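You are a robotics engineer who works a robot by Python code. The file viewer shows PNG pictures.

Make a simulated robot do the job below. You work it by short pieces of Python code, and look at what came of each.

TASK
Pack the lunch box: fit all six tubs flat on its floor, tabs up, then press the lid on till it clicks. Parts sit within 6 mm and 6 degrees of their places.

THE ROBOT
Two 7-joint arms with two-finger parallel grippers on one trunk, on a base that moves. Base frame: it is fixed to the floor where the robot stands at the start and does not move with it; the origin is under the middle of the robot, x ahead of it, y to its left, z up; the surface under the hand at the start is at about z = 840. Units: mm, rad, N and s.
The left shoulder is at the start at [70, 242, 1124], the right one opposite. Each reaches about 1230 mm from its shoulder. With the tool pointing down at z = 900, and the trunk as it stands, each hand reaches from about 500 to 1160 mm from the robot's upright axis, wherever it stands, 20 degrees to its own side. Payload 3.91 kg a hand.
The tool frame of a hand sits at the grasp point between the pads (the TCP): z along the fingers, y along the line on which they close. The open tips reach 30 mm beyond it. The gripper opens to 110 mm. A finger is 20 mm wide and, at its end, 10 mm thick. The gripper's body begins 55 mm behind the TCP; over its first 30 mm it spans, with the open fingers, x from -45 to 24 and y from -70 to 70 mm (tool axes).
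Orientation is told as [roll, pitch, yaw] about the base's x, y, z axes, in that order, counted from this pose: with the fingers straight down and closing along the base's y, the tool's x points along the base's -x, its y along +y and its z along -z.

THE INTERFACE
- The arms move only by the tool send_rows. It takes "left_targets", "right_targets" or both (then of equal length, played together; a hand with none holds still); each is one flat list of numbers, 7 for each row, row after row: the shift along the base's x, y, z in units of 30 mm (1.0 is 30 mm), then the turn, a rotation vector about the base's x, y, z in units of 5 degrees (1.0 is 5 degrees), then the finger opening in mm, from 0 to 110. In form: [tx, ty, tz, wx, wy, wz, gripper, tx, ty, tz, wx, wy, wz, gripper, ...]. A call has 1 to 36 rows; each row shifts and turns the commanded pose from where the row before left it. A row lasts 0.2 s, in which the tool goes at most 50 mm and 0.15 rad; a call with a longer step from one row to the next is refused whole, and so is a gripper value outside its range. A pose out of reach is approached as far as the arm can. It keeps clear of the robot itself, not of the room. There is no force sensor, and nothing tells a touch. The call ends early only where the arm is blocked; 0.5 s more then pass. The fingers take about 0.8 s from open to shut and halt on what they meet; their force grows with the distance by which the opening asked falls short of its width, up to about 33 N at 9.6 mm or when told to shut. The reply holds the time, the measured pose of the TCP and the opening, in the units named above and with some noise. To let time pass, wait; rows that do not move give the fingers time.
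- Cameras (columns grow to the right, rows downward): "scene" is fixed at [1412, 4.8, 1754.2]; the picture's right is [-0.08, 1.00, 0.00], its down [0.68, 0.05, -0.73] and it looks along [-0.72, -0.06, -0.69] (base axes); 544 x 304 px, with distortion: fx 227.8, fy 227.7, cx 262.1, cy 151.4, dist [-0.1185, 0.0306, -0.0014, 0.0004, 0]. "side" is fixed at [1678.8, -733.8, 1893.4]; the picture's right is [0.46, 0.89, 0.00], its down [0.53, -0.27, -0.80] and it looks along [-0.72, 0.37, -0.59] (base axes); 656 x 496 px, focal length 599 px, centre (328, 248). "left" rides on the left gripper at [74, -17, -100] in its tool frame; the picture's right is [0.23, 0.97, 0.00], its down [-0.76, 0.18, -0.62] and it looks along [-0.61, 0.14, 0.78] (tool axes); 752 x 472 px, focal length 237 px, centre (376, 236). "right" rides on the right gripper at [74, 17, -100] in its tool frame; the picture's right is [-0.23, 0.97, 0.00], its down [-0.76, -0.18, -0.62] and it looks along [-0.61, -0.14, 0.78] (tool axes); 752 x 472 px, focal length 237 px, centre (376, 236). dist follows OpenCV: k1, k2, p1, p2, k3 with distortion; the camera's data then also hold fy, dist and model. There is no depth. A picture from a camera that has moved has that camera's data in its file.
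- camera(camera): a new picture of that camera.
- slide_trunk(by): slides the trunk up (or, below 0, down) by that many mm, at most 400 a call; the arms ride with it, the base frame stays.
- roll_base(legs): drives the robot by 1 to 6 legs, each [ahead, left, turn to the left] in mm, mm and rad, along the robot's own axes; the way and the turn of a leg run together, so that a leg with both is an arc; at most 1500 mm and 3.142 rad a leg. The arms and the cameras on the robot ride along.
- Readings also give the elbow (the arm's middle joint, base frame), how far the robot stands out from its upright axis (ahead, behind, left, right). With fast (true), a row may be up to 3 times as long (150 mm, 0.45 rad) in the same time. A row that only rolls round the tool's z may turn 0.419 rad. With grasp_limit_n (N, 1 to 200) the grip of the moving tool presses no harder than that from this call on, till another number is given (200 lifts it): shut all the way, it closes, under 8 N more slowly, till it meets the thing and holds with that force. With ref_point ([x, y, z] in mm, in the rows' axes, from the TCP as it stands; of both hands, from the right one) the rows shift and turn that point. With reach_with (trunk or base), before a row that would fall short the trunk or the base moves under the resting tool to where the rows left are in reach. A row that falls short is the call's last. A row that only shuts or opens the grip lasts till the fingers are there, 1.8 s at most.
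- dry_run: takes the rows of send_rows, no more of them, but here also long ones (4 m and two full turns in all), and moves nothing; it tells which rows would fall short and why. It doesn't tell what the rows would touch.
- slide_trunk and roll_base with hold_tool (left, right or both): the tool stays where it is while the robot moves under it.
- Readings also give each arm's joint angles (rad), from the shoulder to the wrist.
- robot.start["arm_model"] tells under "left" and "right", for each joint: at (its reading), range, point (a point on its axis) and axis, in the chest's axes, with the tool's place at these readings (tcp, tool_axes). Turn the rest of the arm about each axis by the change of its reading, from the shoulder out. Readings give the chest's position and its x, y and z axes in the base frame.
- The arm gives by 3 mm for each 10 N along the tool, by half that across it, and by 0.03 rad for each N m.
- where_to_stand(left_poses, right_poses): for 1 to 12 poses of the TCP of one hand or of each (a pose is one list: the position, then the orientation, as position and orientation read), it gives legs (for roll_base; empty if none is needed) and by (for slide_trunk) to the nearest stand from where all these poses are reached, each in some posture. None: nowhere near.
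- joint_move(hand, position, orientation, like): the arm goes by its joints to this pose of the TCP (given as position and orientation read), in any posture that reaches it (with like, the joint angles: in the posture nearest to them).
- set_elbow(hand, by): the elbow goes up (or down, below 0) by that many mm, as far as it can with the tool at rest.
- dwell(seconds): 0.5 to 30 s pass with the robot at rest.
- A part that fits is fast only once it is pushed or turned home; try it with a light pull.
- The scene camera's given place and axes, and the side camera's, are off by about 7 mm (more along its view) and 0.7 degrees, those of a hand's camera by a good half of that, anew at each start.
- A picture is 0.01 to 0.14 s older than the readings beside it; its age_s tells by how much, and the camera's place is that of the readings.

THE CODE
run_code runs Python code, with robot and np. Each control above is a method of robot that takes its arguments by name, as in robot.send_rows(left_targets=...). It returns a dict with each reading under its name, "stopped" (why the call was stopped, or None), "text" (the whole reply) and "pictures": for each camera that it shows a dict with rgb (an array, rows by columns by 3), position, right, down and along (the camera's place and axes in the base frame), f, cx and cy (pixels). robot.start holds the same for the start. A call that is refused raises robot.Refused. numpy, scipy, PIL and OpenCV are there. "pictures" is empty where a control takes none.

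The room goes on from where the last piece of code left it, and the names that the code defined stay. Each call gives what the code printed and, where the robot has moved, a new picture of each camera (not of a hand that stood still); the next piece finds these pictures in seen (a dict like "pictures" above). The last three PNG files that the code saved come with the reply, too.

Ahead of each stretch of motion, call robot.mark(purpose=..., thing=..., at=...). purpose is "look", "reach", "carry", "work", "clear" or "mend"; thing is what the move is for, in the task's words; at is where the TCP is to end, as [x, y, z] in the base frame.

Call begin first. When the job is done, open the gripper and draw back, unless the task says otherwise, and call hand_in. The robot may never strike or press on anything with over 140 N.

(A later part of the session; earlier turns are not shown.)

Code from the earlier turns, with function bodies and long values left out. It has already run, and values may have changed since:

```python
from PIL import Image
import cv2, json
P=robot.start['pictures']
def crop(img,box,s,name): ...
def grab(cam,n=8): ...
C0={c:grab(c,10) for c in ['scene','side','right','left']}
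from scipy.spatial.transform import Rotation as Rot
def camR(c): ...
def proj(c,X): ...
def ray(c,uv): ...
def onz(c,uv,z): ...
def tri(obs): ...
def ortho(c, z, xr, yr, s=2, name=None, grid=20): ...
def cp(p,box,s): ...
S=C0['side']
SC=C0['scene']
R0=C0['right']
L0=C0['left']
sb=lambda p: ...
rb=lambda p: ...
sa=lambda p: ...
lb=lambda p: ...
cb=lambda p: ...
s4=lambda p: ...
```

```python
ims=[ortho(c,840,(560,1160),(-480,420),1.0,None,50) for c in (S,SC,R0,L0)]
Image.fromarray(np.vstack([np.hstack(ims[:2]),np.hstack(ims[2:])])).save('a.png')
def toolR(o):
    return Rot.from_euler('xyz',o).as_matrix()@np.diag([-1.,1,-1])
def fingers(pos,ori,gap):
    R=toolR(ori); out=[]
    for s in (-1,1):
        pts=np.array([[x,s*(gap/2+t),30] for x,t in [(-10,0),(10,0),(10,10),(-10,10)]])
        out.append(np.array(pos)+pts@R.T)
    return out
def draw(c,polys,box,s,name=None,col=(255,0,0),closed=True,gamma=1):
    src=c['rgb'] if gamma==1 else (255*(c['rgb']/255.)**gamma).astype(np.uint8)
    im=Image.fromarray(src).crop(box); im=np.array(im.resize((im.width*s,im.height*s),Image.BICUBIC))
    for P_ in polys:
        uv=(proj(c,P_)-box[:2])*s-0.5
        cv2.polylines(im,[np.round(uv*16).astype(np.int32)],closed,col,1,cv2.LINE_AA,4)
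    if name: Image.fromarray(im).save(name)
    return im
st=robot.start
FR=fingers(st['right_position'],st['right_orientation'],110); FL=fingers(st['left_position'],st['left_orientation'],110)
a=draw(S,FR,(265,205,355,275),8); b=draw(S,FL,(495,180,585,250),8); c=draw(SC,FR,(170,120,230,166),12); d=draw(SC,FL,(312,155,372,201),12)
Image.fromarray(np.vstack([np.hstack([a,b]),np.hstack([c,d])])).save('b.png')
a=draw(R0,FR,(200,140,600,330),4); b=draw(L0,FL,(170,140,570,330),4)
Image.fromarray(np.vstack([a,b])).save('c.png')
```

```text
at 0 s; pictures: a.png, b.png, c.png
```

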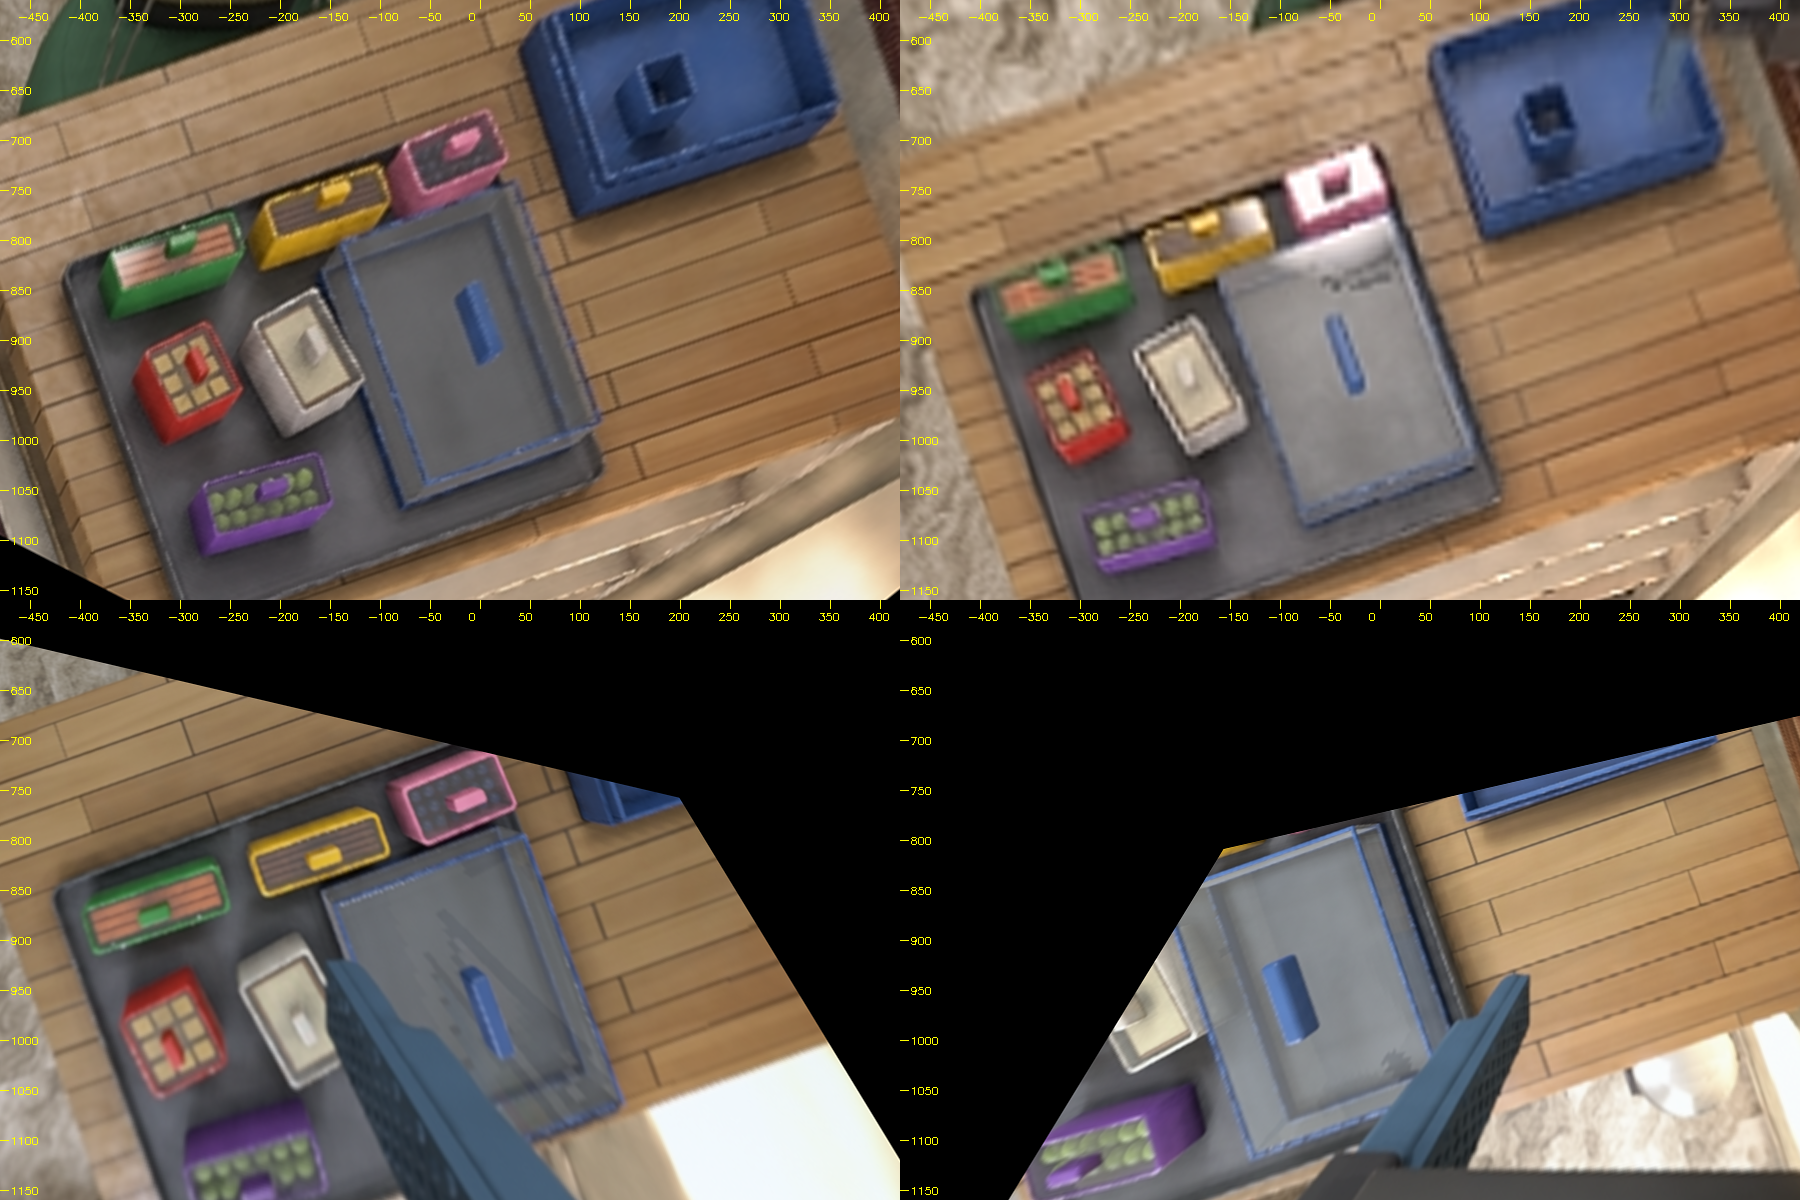

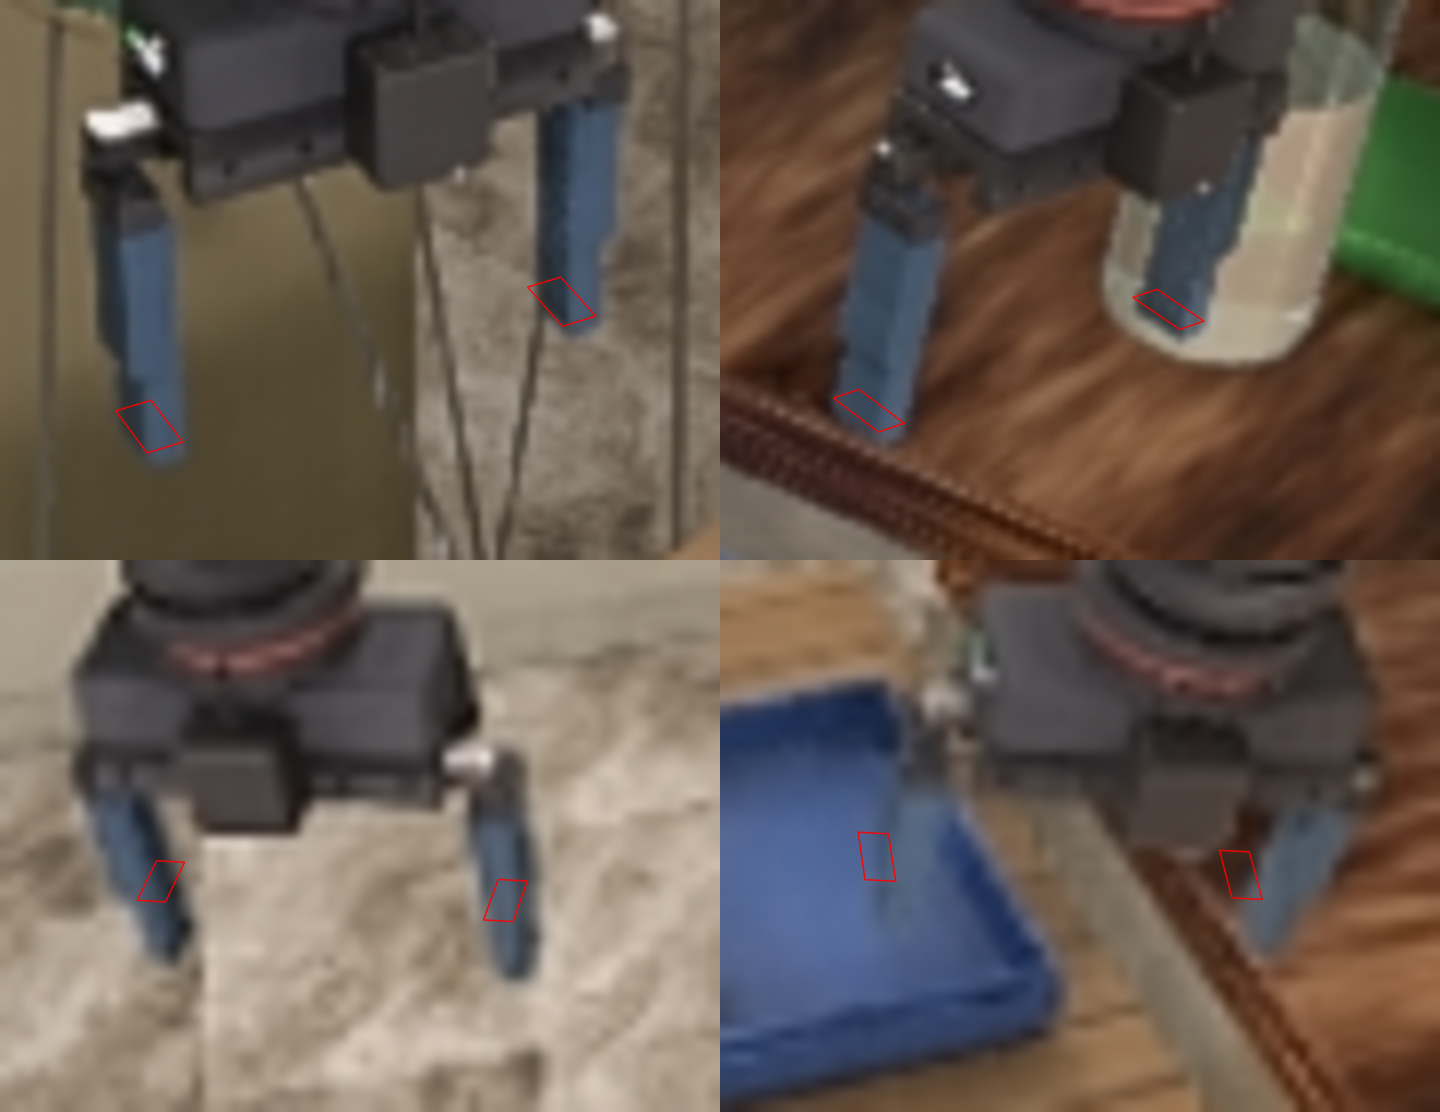

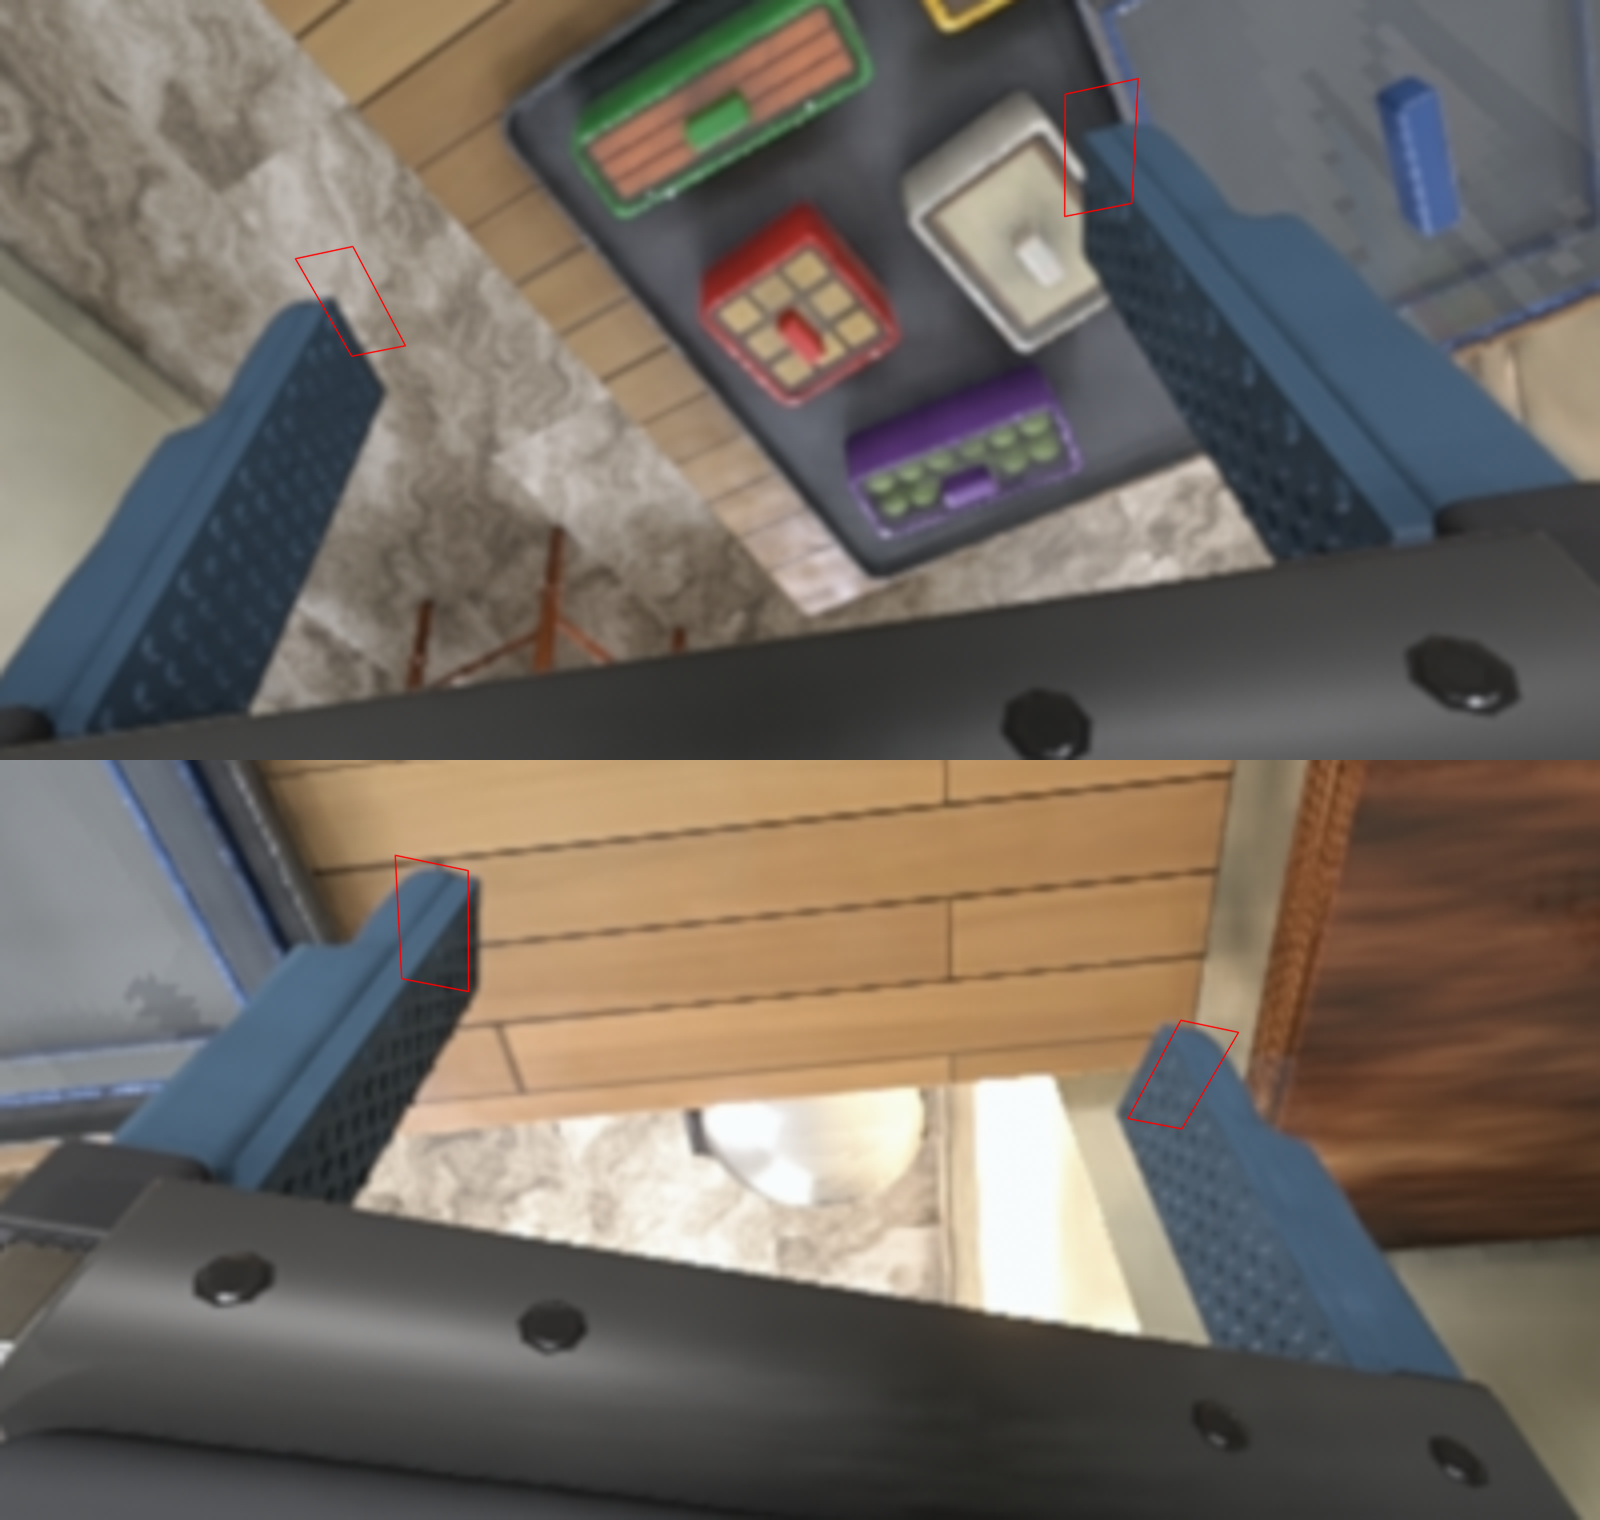

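```python
TH=np.radians(18.5)
EU=np.array([-np.sin(TH),np.cos(TH),0]); EV=np.array([np.cos(TH),np.sin(TH),0])
def T2W(u,v,z): 
    u=np.asarray(u,float);v=np.asarray(v,float)
    return u[...,None]*EU+v[...,None]*EV+np.array([0,0,1.])*np.asarray(z,float)[...,None]
def W2T(X): X=np.asarray(X); return np.stack([X@EU,X@EV],-1)
def samp(c,X,img=None):
    sh=X.shape[:-1]; Xf=X.reshape(-1,3); uv=proj(c,Xf).astype(np.float32)-0.5
    uv[((Xf-c['position'])@np.asarray(c['along']))<5]=-100
    if len(sh)==1: sh2=(1,sh[0])
    else: sh2=sh
    r=cv2.remap(c['rgb'] if img is None else img,uv[:,0].reshape(sh2),uv[:,1].reshape(sh2),cv2.INTER_CUBIC)
    return r[0] if len(sh)==1 else r
def orthoT(c,z,ur,vr,s=1,grid=50,name=None,gamma=1):
    us=np.arange(ur[0],ur[1],1/s); vs=np.arange(vr[0],vr[1],1/s)
    VV,UU=np.meshgrid(vs,us,indexing='ij'); im=samp(c,T2W(UU,VV,z))
    if gamma!=1: im=(255*(im/255.)**gamma).astype(np.uint8)
    if grid:
        for x in range(int(np.ceil(vr[0]/grid)*grid),int(vr[1]),grid):
            r=int((x-vr[0])*s); cv2.line(im,(0,r),(8,r),(255,255,0),1); cv2.putText(im,str(x),(10,r+4),0,0.35,(255,255,0),1)
        for y in range(int(np.ceil(ur[0]/grid)*grid),int(ur[1]),grid):
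            r=int((y-ur[0])*s); cv2.line(im,(r,0),(r,8),(255,255,0),1); cv2.putText(im,str(y),(r-12,20),0,0.35,(255,255,0),1)
    if name: Image.fromarray(im).save(name)
    return im
ims=[orthoT(c,840,(-750,200),(500,1100)) for c in (S,SC,R0,L0)]
Image.fromarray(np.vstack([np.hstack(ims[:2]),np.hstack(ims[2:])])).save('a.png')
```

```text
at 0 s; pictures: a.png
```

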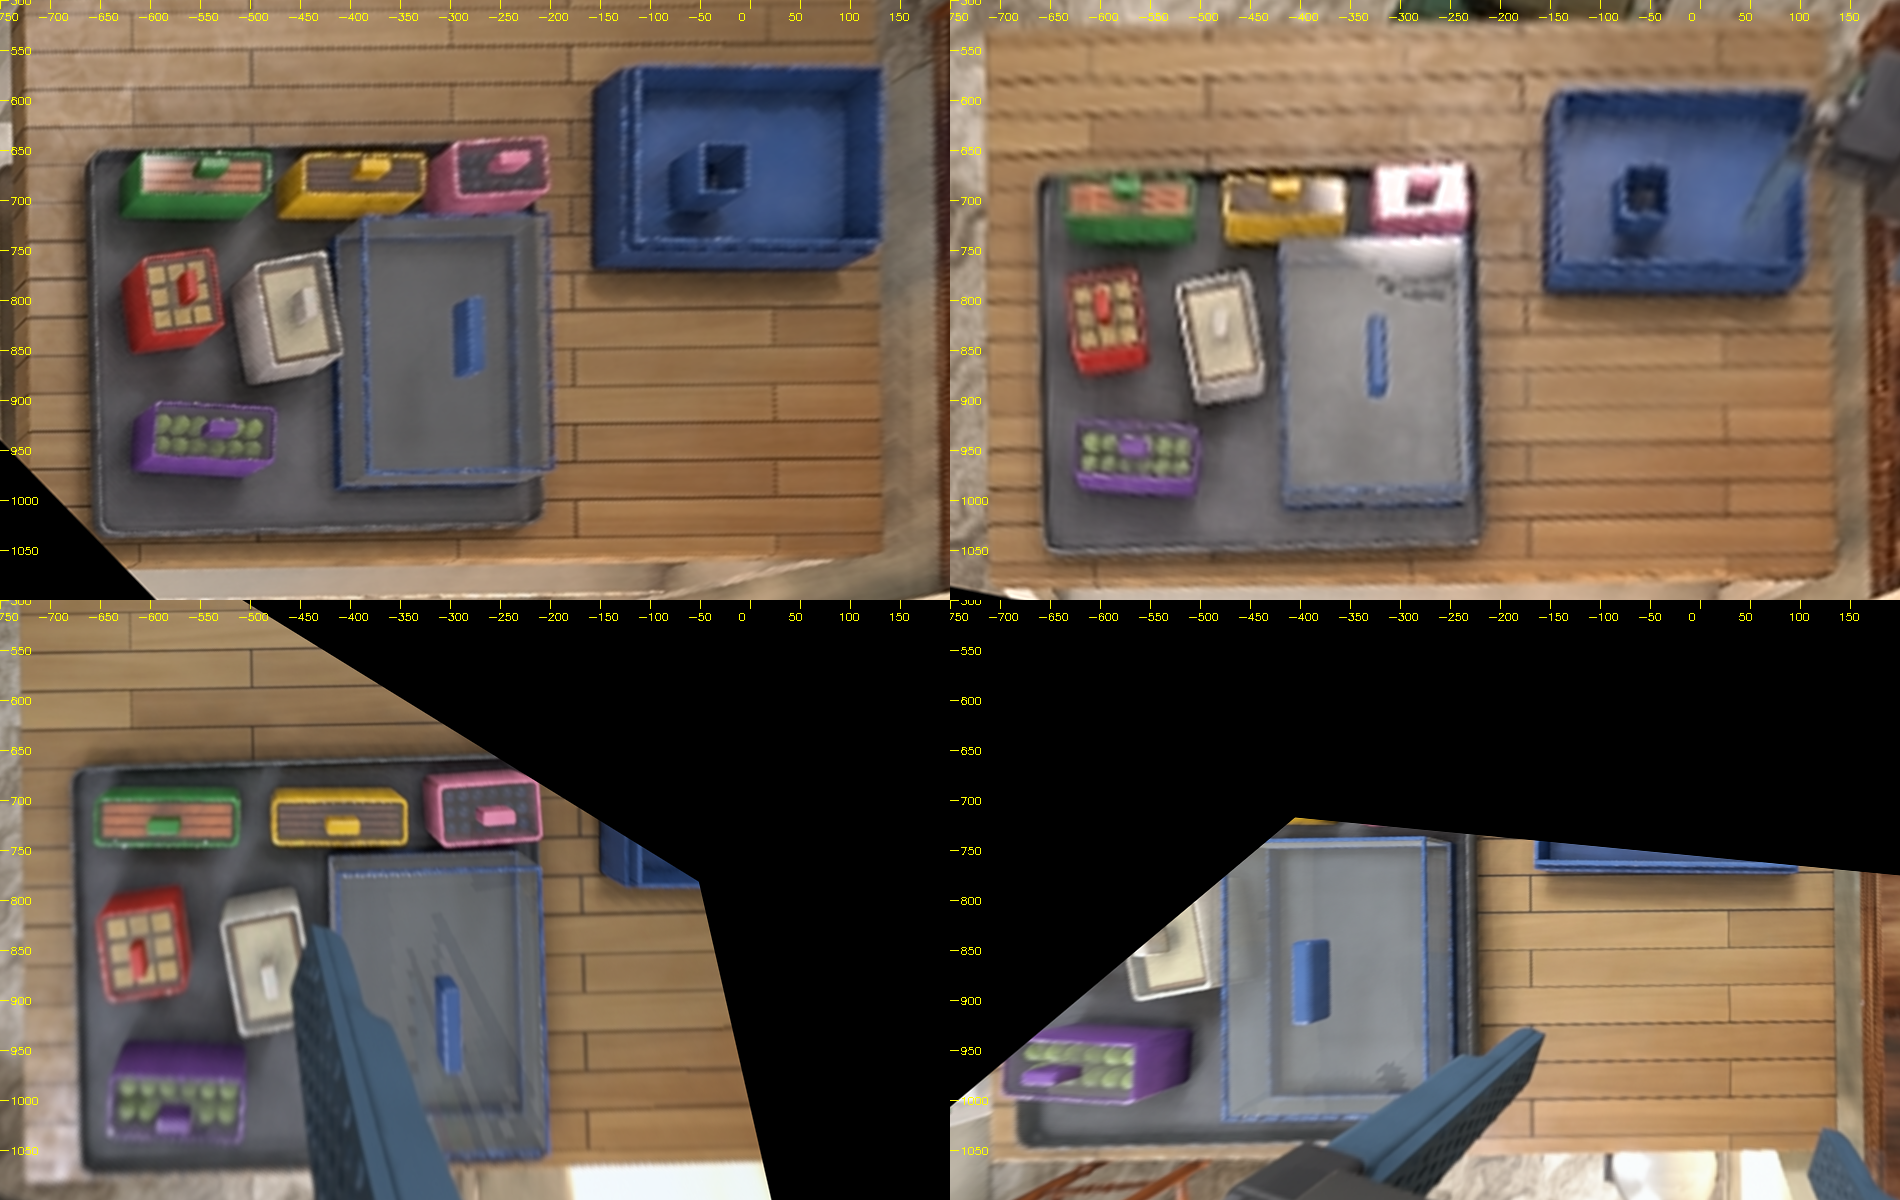

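```python
import copy
from scipy.ndimage import gaussian_filter1d, map_coordinates
PR={}; PRI={}   # values, priors (mean,sigma)
def par(n,v,s=None):
    PR[n]=float(v); PRI[n]=(float(v),s if s else 1e3)
for m,(sp,sr) in {'scene':(7,.012),'side':(7,.012),'right':(4,.008),'left':(4,.008)}.items():
    for i in range(3): par(f'{m}_t{i}',0,sp*(1.3 if i==2 else .8)); par(f'{m}_r{i}',0,sr)
VIEWS={}
def addview(name,c,mount,pose=None,sp=0.3,sr=0.001):
    VIEWS[name]=dict(c=c,m=mount,pose=pose,obs={})
    g=c['rgb'].astype(np.float32); VIEWS[name]['f']=g
    if mount in('left','right'):
        for i in range(3): par(f'{name}_vt{i}',0,sp); par(f'{name}_vr{i}',0,sr)
def cam(name,p=None):
    p=p or PR; V=VIEWS[name]; c=V['c']; m=V['m']
    if 'R' not in V: V['R']=camR(c)
    R=V['R']; t=np.array([p[f'{m}_t{i}'] for i in range(3)]); r=np.array([p[f'{m}_r{i}'] for i in range(3)])
    if m in('left','right'):
        t=t+[p[f'{name}_vt{i}'] for i in range(3)]; r=r+[p[f'{name}_vr{i}'] for i in range(3)]
    R2=cv2.Rodrigues(r)[0].T@R; q=dict(c); q['position']=np.asarray(c['position'])+R.T@t
    q['right'],q['down'],q['along']=R2; return q
def camR(c):
    R=np.array([c['right'],c['down'],c['along']],float)
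    if abs(R[0]@R[1])+abs(R[0]@R[0]-1)+abs(R[2]@R[1])<1e-9: return R
    U,_,Vt=np.linalg.svd(R); return U@Vt
poseR=(np.array(st['right_position']),np.array(st['right_orientation']),110); poseL=(np.array(st['left_position']),np.array(st['left_orientation']),110)
addview('S',S,'side'); addview('SC',SC,'scene'); addview('R0',R0,'right',poseR); addview('L0',L0,'left',poseL)
par('tz',840,5); par('tth',np.radians(19.0)); par('v0',545); par('pitch',38)
def TF(p,u,v,dz=0):
    th=p['tth']; u=np.asarray(u,float); v=np.asarray(v,float); u,v=np.broadcast_arrays(u,v)
    # rotate about a pivot near the table's middle
    d=th-TH; uu=u+300; vv=v-780
    u2=-300+uu*np.cos(d)+vv*np.sin(d); v2=780-uu*np.sin(d)+vv*np.cos(d)
    return T2W(u2,v2,np.full(u.shape,p['tz']+dz))
# profile of dark lines in each ortho picture
def darkprof(c,ur,vr,axis):
    im=orthoT(c,840,ur,vr,4,0).astype(float).sum(2); pr=im.mean(axis); pr=gaussian_filter1d(pr,3)-gaussian_filter1d(pr,20)
    from scipy.signal import find_peaks
    i,_=find_peaks(-pr,prominence=6); return np.round((vr[0] if axis==1 else ur[0])+i/4,1)
print('S',darkprof(S,(-205,-165),(490,1070),1)); print('SC',darkprof(SC,(-205,-165),(490,1090),1))
print('R',darkprof(R0,(-720,-690),(510,1070),1)); print('R',darkprof(R0,(-200,-170),(720,1070),1)); print('L',darkprof(L0,(40,100),(770,1060),1))
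```

```text
S [ 507.2  533.   545.2  560.   582.8  607.2  620.5  636.   657.8  668.
  675.5  695.8  719.8  734.5  758.5  772.   793.8  810.   825.2  848.8
  863.8  886.   902.5  924.   949.8  961.8  968.2  983.5  999.5 1017.5
 1026.8 1036.8 1051.2 1055.8]
SC [ 514.2  536.   557.8  574.5  589.5  610.   627.   647.2  671.   682.5
  697.8  721.2  740.8  757.5  778.   794.8  810.8  833.   853.8  869.8
  890.2  908.2  926.5  943.5  967.8  983.  1002.8 1018.2 1045.8 1056.8
 1069.2 1080.2]
R [ 513.8  538.5  552.2  576.2  591.   604.5  630.   647.8  668.5  689.8
  707.2  734.5  747.5  773.   786.8  800.8  825.8  841.8  865.8  887.
  904.5  923.5  944.5  972.   983.5 1022.8 1040.5 1064. ]
R [ 736.8  753.2  775.5  799.5  814.2  832.   854.2  880.   893.   910.2
  932.5  954.8  971.5  992.8 1010.2 1049.  1061.8]
L [ 775.   792.   809.5  824.8  846.8  870.8  883.8  910.   921.8  943.2
  958.8  969.5  996.  1020.5 1033.5 1046.5]
at 0 s; pictures: none, as the robot has not moved
```

```python
PR['pitch']=37.87
JC={0:(-620,1),1:(-498,0),2:(-297,1),3:(-176,0),4:(25,1)}
for j,(u,_) in JC.items(): par(f'ju{j}',u)
for k in range(-1,14): par(f'dv{k}',0,0.3)
def iswood(px):
    r,g,b=px[...,0],px[...,1],px[...,2]
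    return (r>g*1.06)&(g>b*1.12)&(r<g*1.6)&(r>60)&(g<b*2.2)
def inimg(c,X,m=4):
    uv=proj(c,X); h,w=c['rgb'].shape[:2]
    return (uv[:,0]>m)&(uv[:,0]<w-m)&(uv[:,1]>m)&(uv[:,1]<h-m)&(((np.atleast_2d(X)-c['position'])@np.asarray(c['along']))>10)
def plankX(p,meta):
    typ,k,s=meta[:,0].astype(int),meta[:,1].astype(int),meta[:,2]
    vk=np.array([p['v0']+p['pitch']*i+p[f'dv{i}'] for i in range(-1,14)]); ju=np.array([p[f'ju{j}'] for j in range(5)])
    u=np.where(typ==0,s,ju[np.clip(k,0,4)]); v=np.where(typ==0,vk[np.clip(k+1,0,14)],s)
    return TF(p,u,v)
def pixn(c,X,T):
    a=proj(c,X); b=proj(c,X+T); t=b-a; t/=np.linalg.norm(t,axis=1,keepdims=True); return np.c_[-t[:,1],t[:,0]]
def find_planks(name,w=6,shift=(0,0),sig=0.3):
    c=cam(name); f=VIEWS[name]['f']; out=[]
    cand=[(0,k,u) for k in range(-1,14) for u in np.arange(-700,120,22.)]
    cand+=[(1,j,PR['v0']+PR['pitch']*(k+.5)) for j,(u,par_) in JC.items() for k in range(-1,13) if k%2==par_]
    cand=np.array(cand); X=plankX(PR,cand)+shift[0]*EU+shift[1]*EV
    eu=TF(PR,1,0)-TF(PR,0,0); ev=TF(PR,0,1)-TF(PR,0,0)
    ok=inimg(c,X,8)
    for m,x in zip(cand[ok],X[ok]):
        T,N=(eu,ev) if m[0]==0 else (ev,eu)
        n=pixn(c,x[None],T[None])[0]; mmpp=1/abs((proj(c,x+N)[0]-proj(c,x)[0])@n)
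        if mmpp>7: continue
        h=max(2.2*mmpp,2.0)
        o=np.arange(-w-h,w+h+.01,0.25); s=np.linspace(-10,10,15)
        G=x+o[:,None,None]*N+s[None,:,None]*T
        if not inimg(c,G[[0,0,-1,-1],[0,-1,0,-1]],2).all(): continue
        px=samp(c,G,f); 
        if iswood(px[[0,1,-1,-2]]).mean()<.98 or iswood(px).mean()<.8: continue
        pr=gaussian_filter1d(px.sum(2).mean(1),max(.4*mmpp,.4)*4); hh=int(h*4)
        d=(pr[:-2*hh]+pr[2*hh:])/2-pr[hh:-hh]; i=d.argmax()
        if i in(0,len(d)-1) or d[i]/pr.mean()<0.04: continue
        di=(d[i-1]-d[i+1])/(2*(d[i-1]-2*d[i]+d[i+1])); off=o[hh+i]+di*.25
        out.append([*m,*proj(c,x+off*N)[0],*n])
    out=np.array(out)
    if len(out)==0: VIEWS[name]['obs'].pop('plank',None); return 0
    meta=out[:,:3]; VIEWS[name]['obs']['plank']=dict(fn=lambda p,meta=meta:plankX(p,meta),px=out[:,3:5],n=out[:,5:7],sig=np.where(meta[:,0]==0,sig,sig*.6))
    return len(out),int(meta[:,0].sum())
def addpts(name,key,fn,px,sig):
    px=np.atleast_2d(np.array(px,float)); N=len(px)
    VIEWS[name]['obs'][key]=dict(fn=lambda p:np.repeat(np.atleast_2d(fn(p)),2,0),px=np.repeat(px,2,0),n=np.tile(np.eye(2),(N,1)),sig=sig)
class Track(dict):
    def __init__(s,*a): super().__init__(*a); s.used=set()
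    def __getitem__(s,k): s.used.add(k); return super().__getitem__(k)
def resid(name,o,p,c=None):
    c=c or cam(name,p); return ((proj(c,o['fn'](p))-o['px'])*o['n']).sum(1)/o['sig']
def solve(free=None,views=None,it=5,verbose=True):
    blocks=[]
    for name,V in VIEWS.items():
        if views and name not in views: continue
        for key,o in V['obs'].items():
            t=Track(PR); resid(name,o,t); blocks.append((name,key,o,t.used))
    names=sorted(set().union(*[b[3] for b in blocks])); names=[n for n in names if PRI[n][1]>1e-6 and (free is None or free(n))]; ix={n:i for i,n in enumerate(names)}
    for _ in range(it):
        H=np.diag([1/PRI[n][1]**2 for n in names]); g=np.array([(PR[n]-PRI[n][0])/PRI[n][1]**2 for n in names])
        for name,key,o,used in blocks:
            us=[n for n in used if n in ix]
            if not us: continue
            r=resid(name,o,PR); J=np.zeros((len(r),len(us)))
            for j,n in enumerate(us):
                e=1e-5; PR[n]+=e; J[:,j]=(resid(name,o,PR)-r)/e; PR[n]-=e
            w=1/(1+(r/2.0)**2) if o.get('robust',True) else np.ones(len(r)); I=[ix[n] for n in us]
            H[np.ix_(I,I)]+=J.T@(J*w[:,None]); g[I]+=J.T@(w*r)
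        d=np.linalg.solve(H,-g)
        for n,x in zip(names,d): PR[n]+=x
    global SD; SD=dict(zip(names,np.sqrt(np.diag(np.linalg.inv(H)))))
    if verbose:
        print(' '.join(f"{name}.{key}:{len(o['px'])}/{np.median(abs(resid(name,o,PR)*o['sig']))*1.48:.2f}" for name,key,o,u in blocks))
def show(pre): print(' '.join(f"{n}={PR[n]:.4f}" if abs(PR[n])<.1 else f"{n}={PR[n]:.2f}"+(f"±{SD[n]:.2f}" if n in SD else '') for n in PR if n.startswith(pre)))
PR['tth']=np.radians(19.2); PR['v0']=547
print(find_planks('S',10,(-2,-1)),find_planks('SC',11,(5,22)),find_planks('R0',12,(3,3)),find_planks('L0',12,(6,2)))
for V in VIEWS.values(): V['obs']['plank']['sig']*=10
solve(it=6)
for V in VIEWS.values(): V['obs']['plank']['sig']/=10
solve(it=6)
for k in range(2):
    print([find_planks(n,4 if n!='SC' else 6) for n in VIEWS]); solve()
for m in ('scene_','side_','right_','left_','t','v0','pitch','ju','dv'): show(m)
```

```text
(254, 16) (205, 13) (125, 9) (97, 6)
S.plank:254/0.17 SC.plank:205/0.28 R0.plank:125/0.28 L0.plank:97/0.25
S.plank:254/0.11 SC.plank:205/0.27 R0.plank:125/0.12 L0.plank:97/0.08
[(271, 16), (202, 14), (124, 8), (111, 6)]
S.plank:271/0.12 SC.plank:202/0.27 R0.plank:124/0.14 L0.plank:111/0.10
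[(270, 16), (202, 14), (124, 8), (111, 6)]
S.plank:270/0.11 SC.plank:202/0.27 R0.plank:124/0.14 L0.plank:111/0.10
scene_t0=0.38±3.26 scene_r0=0.0150 scene_t1=-4.39±3.32 scene_r1=-0.0060 scene_t2=-2.28±4.24 scene_r2=0.0013
side_t0=-0.89±3.84 side_r0=0.0025 side_t1=1.79±2.82 side_r1=0.0008 side_t2=-2.58±6.12 side_r2=-0.0017
right_t0=1.45±2.40 right_r0=0.0117 right_t1=-3.12±2.23 right_r1=-0.0028 right_t2=7.67±2.66 right_r2=0.0014
left_t0=-1.19±2.57 left_r0=0.0060 left_t1=2.52±2.32 left_r1=0.0040 left_t2=-6.63±2.70 left_r2=-0.0022
tz=839.34±2.83 tth=0.34±0.00
v0=544.06±2.59
pitch=38.04±0.17
ju0=-611.97±2.46 ju1=-493.39±2.23 ju2=-292.44±2.19 ju3=-173.54±2.27 ju4=28.16±2.70
dv-1=-0.17±0.18 dv0=0.26±0.16 dv1=0.0381 dv2=-0.18±0.14 dv3=-0.24±0.24 dv4=-0.23±0.24 dv5=0.0883 dv6=0.11±0.17 dv7=-0.0050 dv8=0.39±0.12 dv9=0.12±0.13 dv10=0.39±0.14 dv11=0.21±0.15 dv12=-0.43±0.17 dv13=-0.34±0.18
at 0 s; pictures: none, as the robot has not moved
```

```python
def zoom(c,box,s,gamma=0.7,polys=(),col=(255,0,0),tick=5):
    im=draw(c,polys,box,s,gamma=gamma,col=col)
    for x in range(int(np.ceil(box[0]/tick)*tick),box[2],tick):
        X=(x-box[0])*s; cv2.line(im,(X,0),(X,6),(255,255,0),1)
        if x%(2*tick)==0: cv2.putText(im,str(x),(X-12,18),0,0.38,(255,255,0),1)
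    for y in range(int(np.ceil(box[1]/tick)*tick),box[3],tick):
        Y=(y-box[1])*s; cv2.line(im,(0,Y),(6,Y),(255,255,0),1)
        if y%(2*tick)==0: cv2.putText(im,str(y),(8,Y+4),0,0.38,(255,255,0),1)
    return im
def sv(im,n): Image.fromarray(im).save(n)
cR=cam('R0');cL=cam('L0')
sv(np.vstack([np.hstack([zoom(cR,(250,200,310,260),12,polys=FR),zoom(cR,(455,155,515,215),12,polys=FR)]),np.hstack([zoom(cL,(250,155,310,215),12,polys=FL),zoom(cL,(435,195,495,255),12,polys=FL)])]),'a.png')
cS=cam('S');cSC=cam('SC')
a=draw(cS,FR,(265,205,355,275),8); b=draw(cS,FL,(495,180,585,250),8); c=draw(cSC,FR,(170,120,230,166),12); d=draw(cSC,FL,(312,155,372,201),12)
sv(np.vstack([np.hstack([a,b]),np.hstack([c,d])]),'b.png')
```

```text
at 0 s; pictures: a.png, b.png
```

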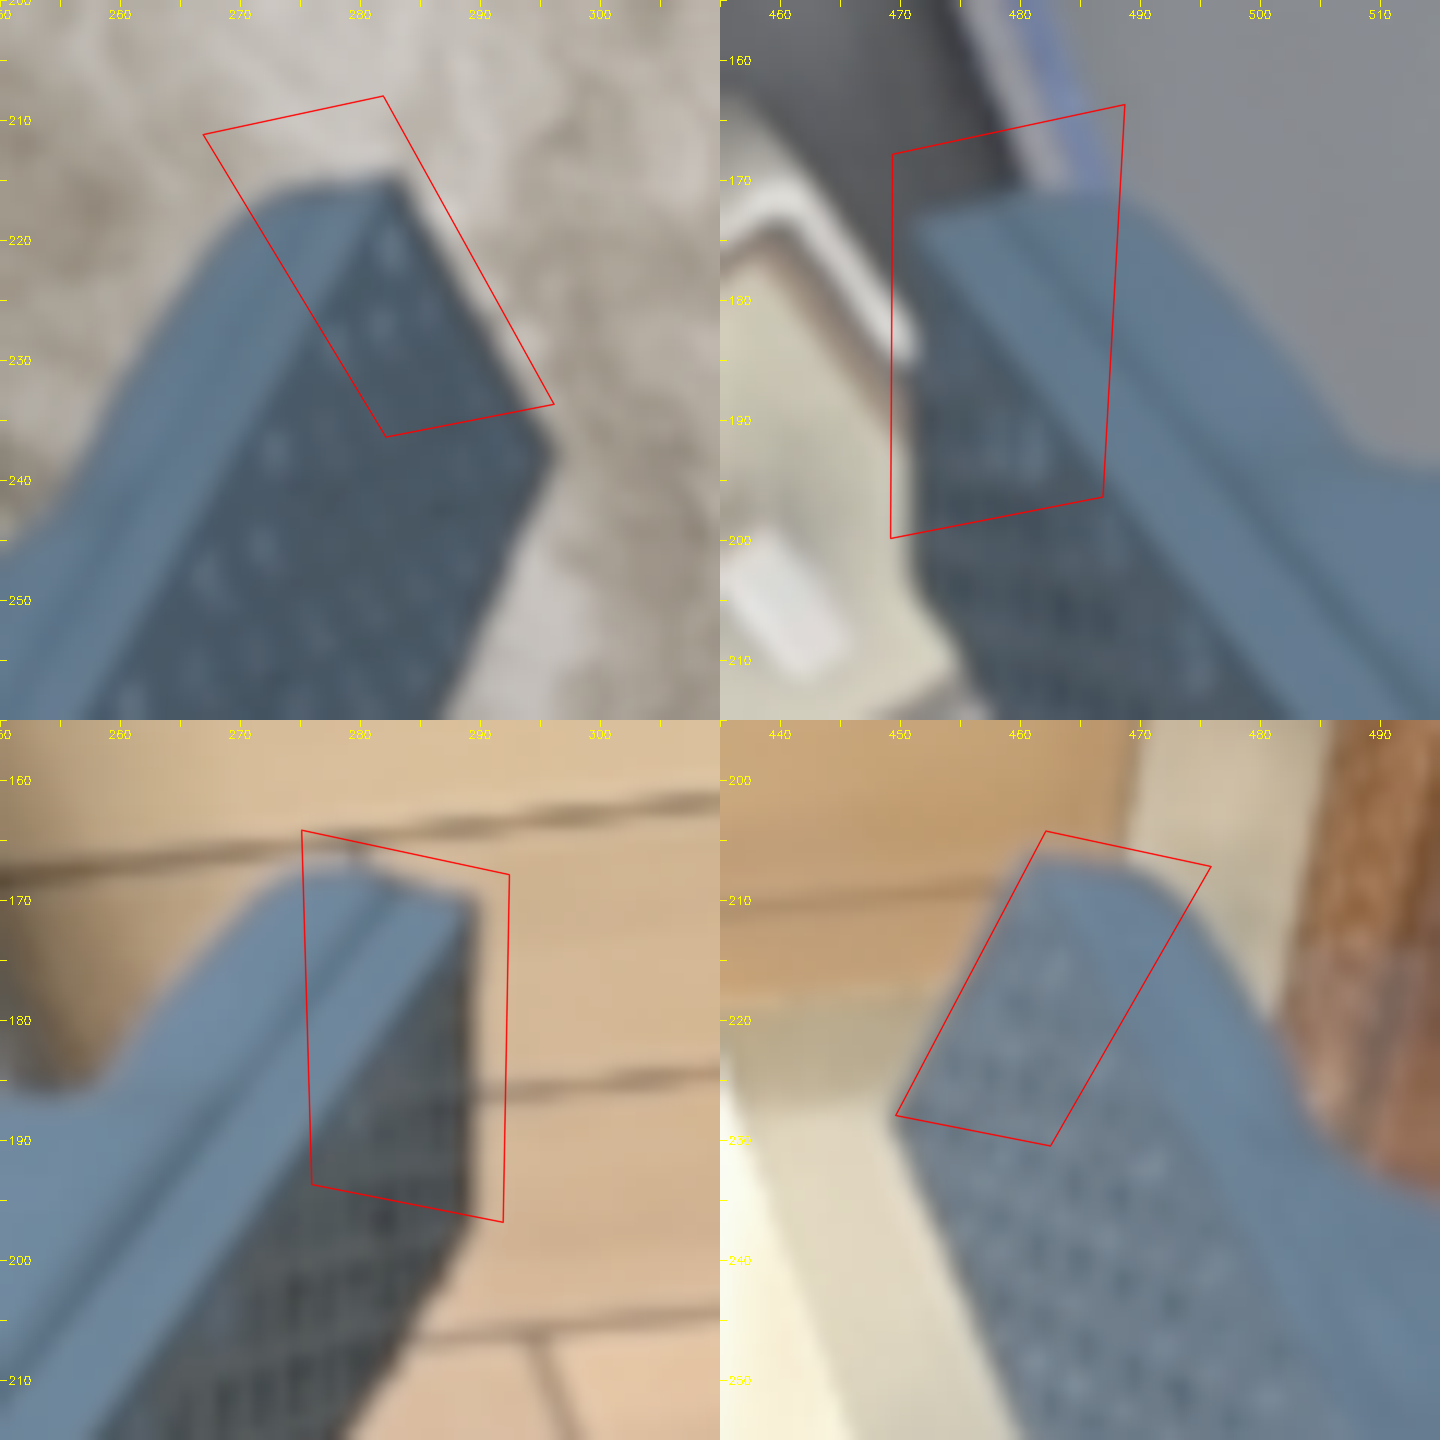

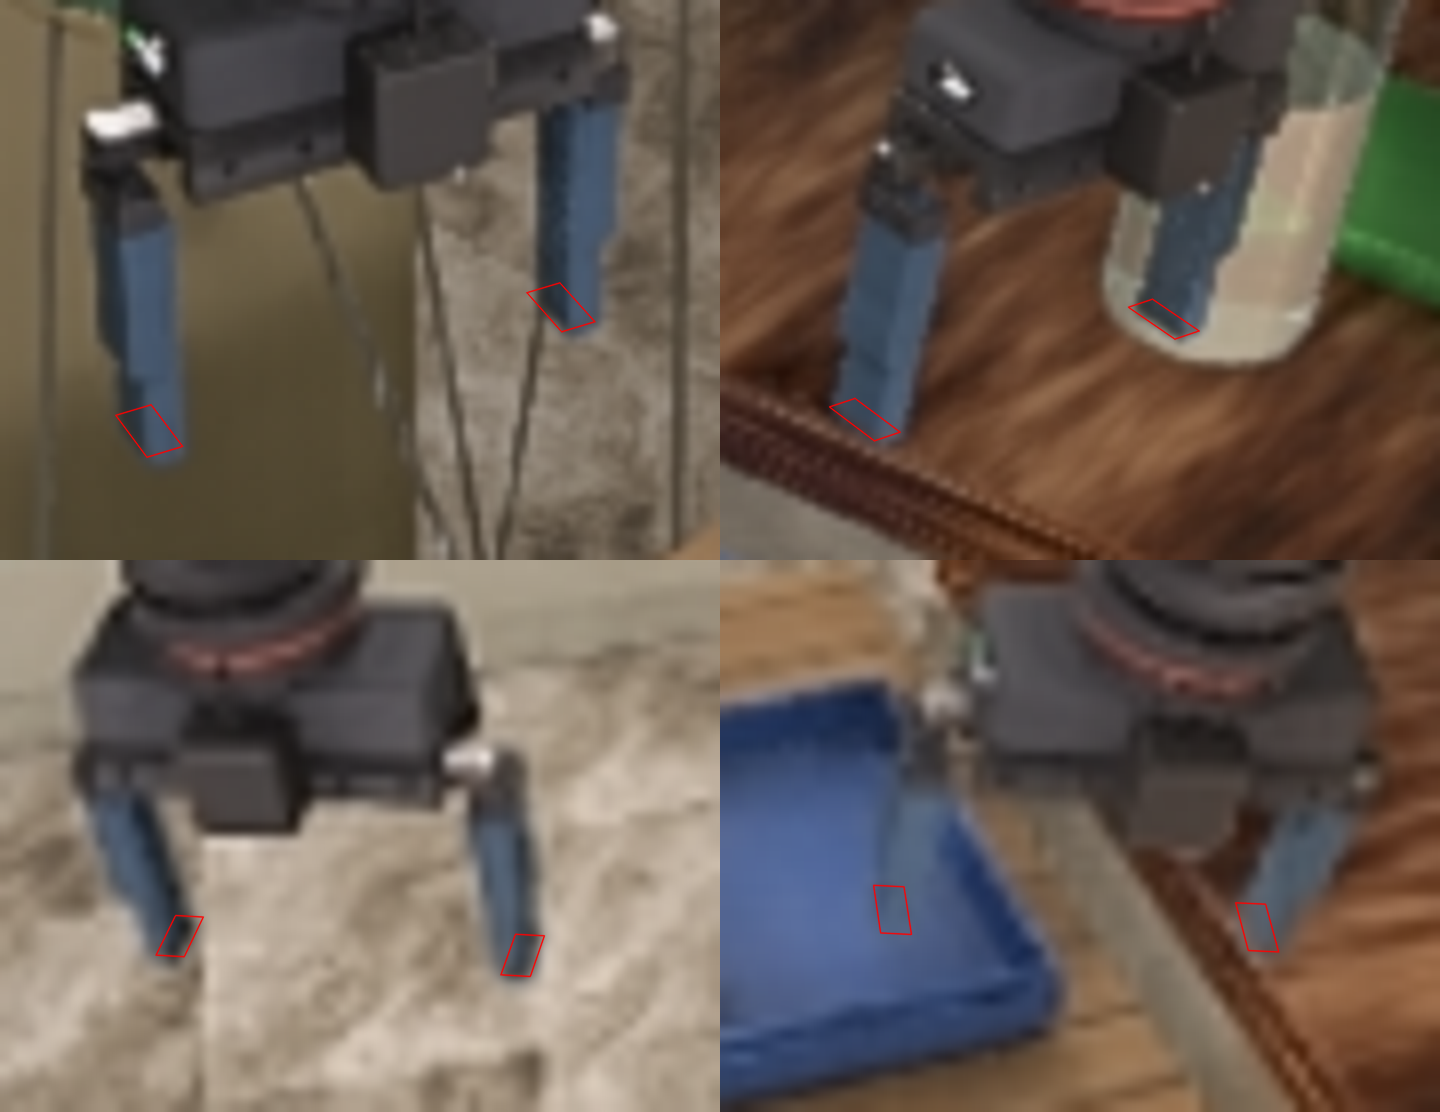

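```python
par('fw',9.5,0.7); par('fz',30,0.7); par('fg',0,0.5)
def tool2w(pose,pts): return np.array(pose[0])+np.atleast_2d(pts)@toolR(pose[1]).T
def padpts(pose): return lambda p: tool2w(pose,np.array([[sx*p['fw'],sy*(pose[2]/2+p['fg']),p['fz']] for sy in(-1,1) for sx in(1,-1)]))
addpts('R0','pad',padpts(poseR),[(283.2,214.3),(296.7,237.7),(470.8,173.2),(471.0,204.2)],0.4)
addpts('L0','pad',padpts(poseL),[(290.0,169.8),(289.4,197.8),(460.8,206.3),(449.2,228.6)],0.4)
tips=lambda pose,ss: np.array([tool2w(pose,[-9.5,s*60,30])[0] for s in ss])
addpts('S','tip',lambda p:np.vstack([tips(poseR,(-1,1)),tips(poseL,(-1,1))]),[(286,262.9),(337.75,246.4),(516.5,235.4),(553.9,222.1)],0.6)
addpts('SC','tip',lambda p:np.vstack([tips(poseR,(-1,1)),tips(poseL,(1,))]),[(183.9,153.6),(212.8,154.9),(357.7,188.1)],0.6)
for V in VIEWS.values():
    for k in('pad','tip'):
        if k in V['obs']: V['obs'][k]['robust']=False
solve(it=6)
for m in ('scene_','side_','right_','left_','t','f','pitch'): show(m)
for n in VIEWS:
    for k in('pad','tip'):
        if k in VIEWS[n]['obs']: print(n,np.round(resid(n,VIEWS[n]['obs'][k],PR)*VIEWS[n]['obs'][k]['sig'],1))
cS=cam('S');cSC=cam('SC');cR=cam('R0');cL=cam('L0')
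for n,o in {
 'yellow c':[(cS,sb((572,457))),(cR,rb((352,441)))],
 'yellow c2':[(cS,sb((793,297))),(cR,rb((577,310)))],
 'green c':[(cS,sb((235,724))),(cR,rb((108,580)))],
 'pink c':[(cS,sb((856,251))),(cR,rb((650,275)))],
 'red c':[(cS,sb((582,952))),(cR,rb((233,722)))],
 'purple c2':[(cS,sb((1153,970))),(cR,rb((450,770))),(cL,lb((250,677)))],
 'lid c':[(cS,s4((612,355))),(cR,rb((866,205))),(cL,lb((378,30)))],
 'lid c2':[(cS,s4((797,722))),(cL,lb((417,684)))],
 'box c':[(cS,sa((682,712))),(cL,lb((700,72)))],
 'box cb':[(cS,sa((665,835))),(cR,rb((1020,128))),(cSC,cb((775,326)))],
}.items(): print(n,*tri(o))
sv(orthoT(cS,885,(-660,-200),(650,1020),3.5,20),'a.png'); sv(orthoT(cR,885,(-660,-200),(650,1020),3.5,20),'b.png'); sv(orthoT(cS,875,(-200,140),(570,810),4.5,20,gamma=.7),'c.png')
```

```text
S.plank:270/0.11 S.tip:8/0.33 SC.plank:202/0.27 SC.tip:6/0.23 R0.plank:124/0.13 R0.pad:8/0.33 L0.plank:111/0.11 L0.pad:8/0.27
scene_t0=-1.09±2.43 scene_r0=0.0151 scene_t1=-6.09±2.41 scene_r1=-0.0038 scene_t2=-0.74±1.28 scene_r2=0.0028
side_t0=-4.66±1.87 side_r0=0.0022 side_t1=-0.44±1.43 side_r1=0.0029 side_t2=-0.54±1.70 side_r2=-0.0003
right_t0=0.86±0.34 right_r0=0.0120 right_t1=-5.59±0.50 right_r1=-0.0036 right_t2=5.99±0.72 right_r2=0.0037
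left_t0=0.21±0.48 left_r0=0.0086 left_t1=2.36±0.56 left_r1=0.0017 left_t2=-7.62±0.73 left_r2=-0.0007
tz=839.35±0.72 tth=0.34±0.00
fw=9.65±0.11 fz=29.66±0.63 fg=0.73±0.28
pitch=38.05±0.05
S [ 0.  -0.6 -0.   0.2 -0.3 -0.5 -0.3  0.1]
SC [ 0.  -0.1 -0.   0.2 -0.4 -0.3]
R0 [-0.  -0.6  0.1  0.2  0.1  0.5 -0.3 -0.3]
L0 [-0.2  0.2  0.2 -0.1  0.2 -0.2 -0.1  0.2]
yellow c [ 829.316221   -222.4437589   886.45245392] [array([-0.2,  0.1]), array([0.3, 0. ])]
yellow c2 [ 793.83312521 -113.11430953  882.16684899] [array([-0.,  0.]), array([ 0., -0.])]
green c [ 878.72961667 -370.58988764  883.34707635] [array([-0.1,  0. ]), array([0.1, 0. ])]
pink c [786.10754837 -82.63334618 884.39135036] [array([-0.1,  0.1]), array([ 0.3, -0. ])]
red c [1003.63314469 -317.40924568  883.16517589] [array([-0.,  0.]), array([0., 0.])]
purple c2 [1085.54308793 -172.025127    884.1308604 ] [array([-0.3, -0.4]), array([-0.2,  0.7]), array([ 1.3, -0.5])]
lid c [7.78664940e+02 8.64122325e-01 8.86139124e+02] [array([ 0.6, -0.5]), array([-1.7, -0.2]), array([-0.2,  0.5])]
lid c2 [1068.38324251  -82.76344306  887.48377665] [array([-0.1, -0. ]), array([0.1, 0.1])]
box c [766.97373688 100.81233919 879.54640328] [array([-0.7, -0.3]), array([1.6, 2.3])]
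box cb [772.75296191 100.40408692 839.60603184] [array([0.3, 0.2]), array([ 2.5, -1.8]), array([-0.4,  0.2])]
at 0 s; pictures: a.png, b.png, c.png
```

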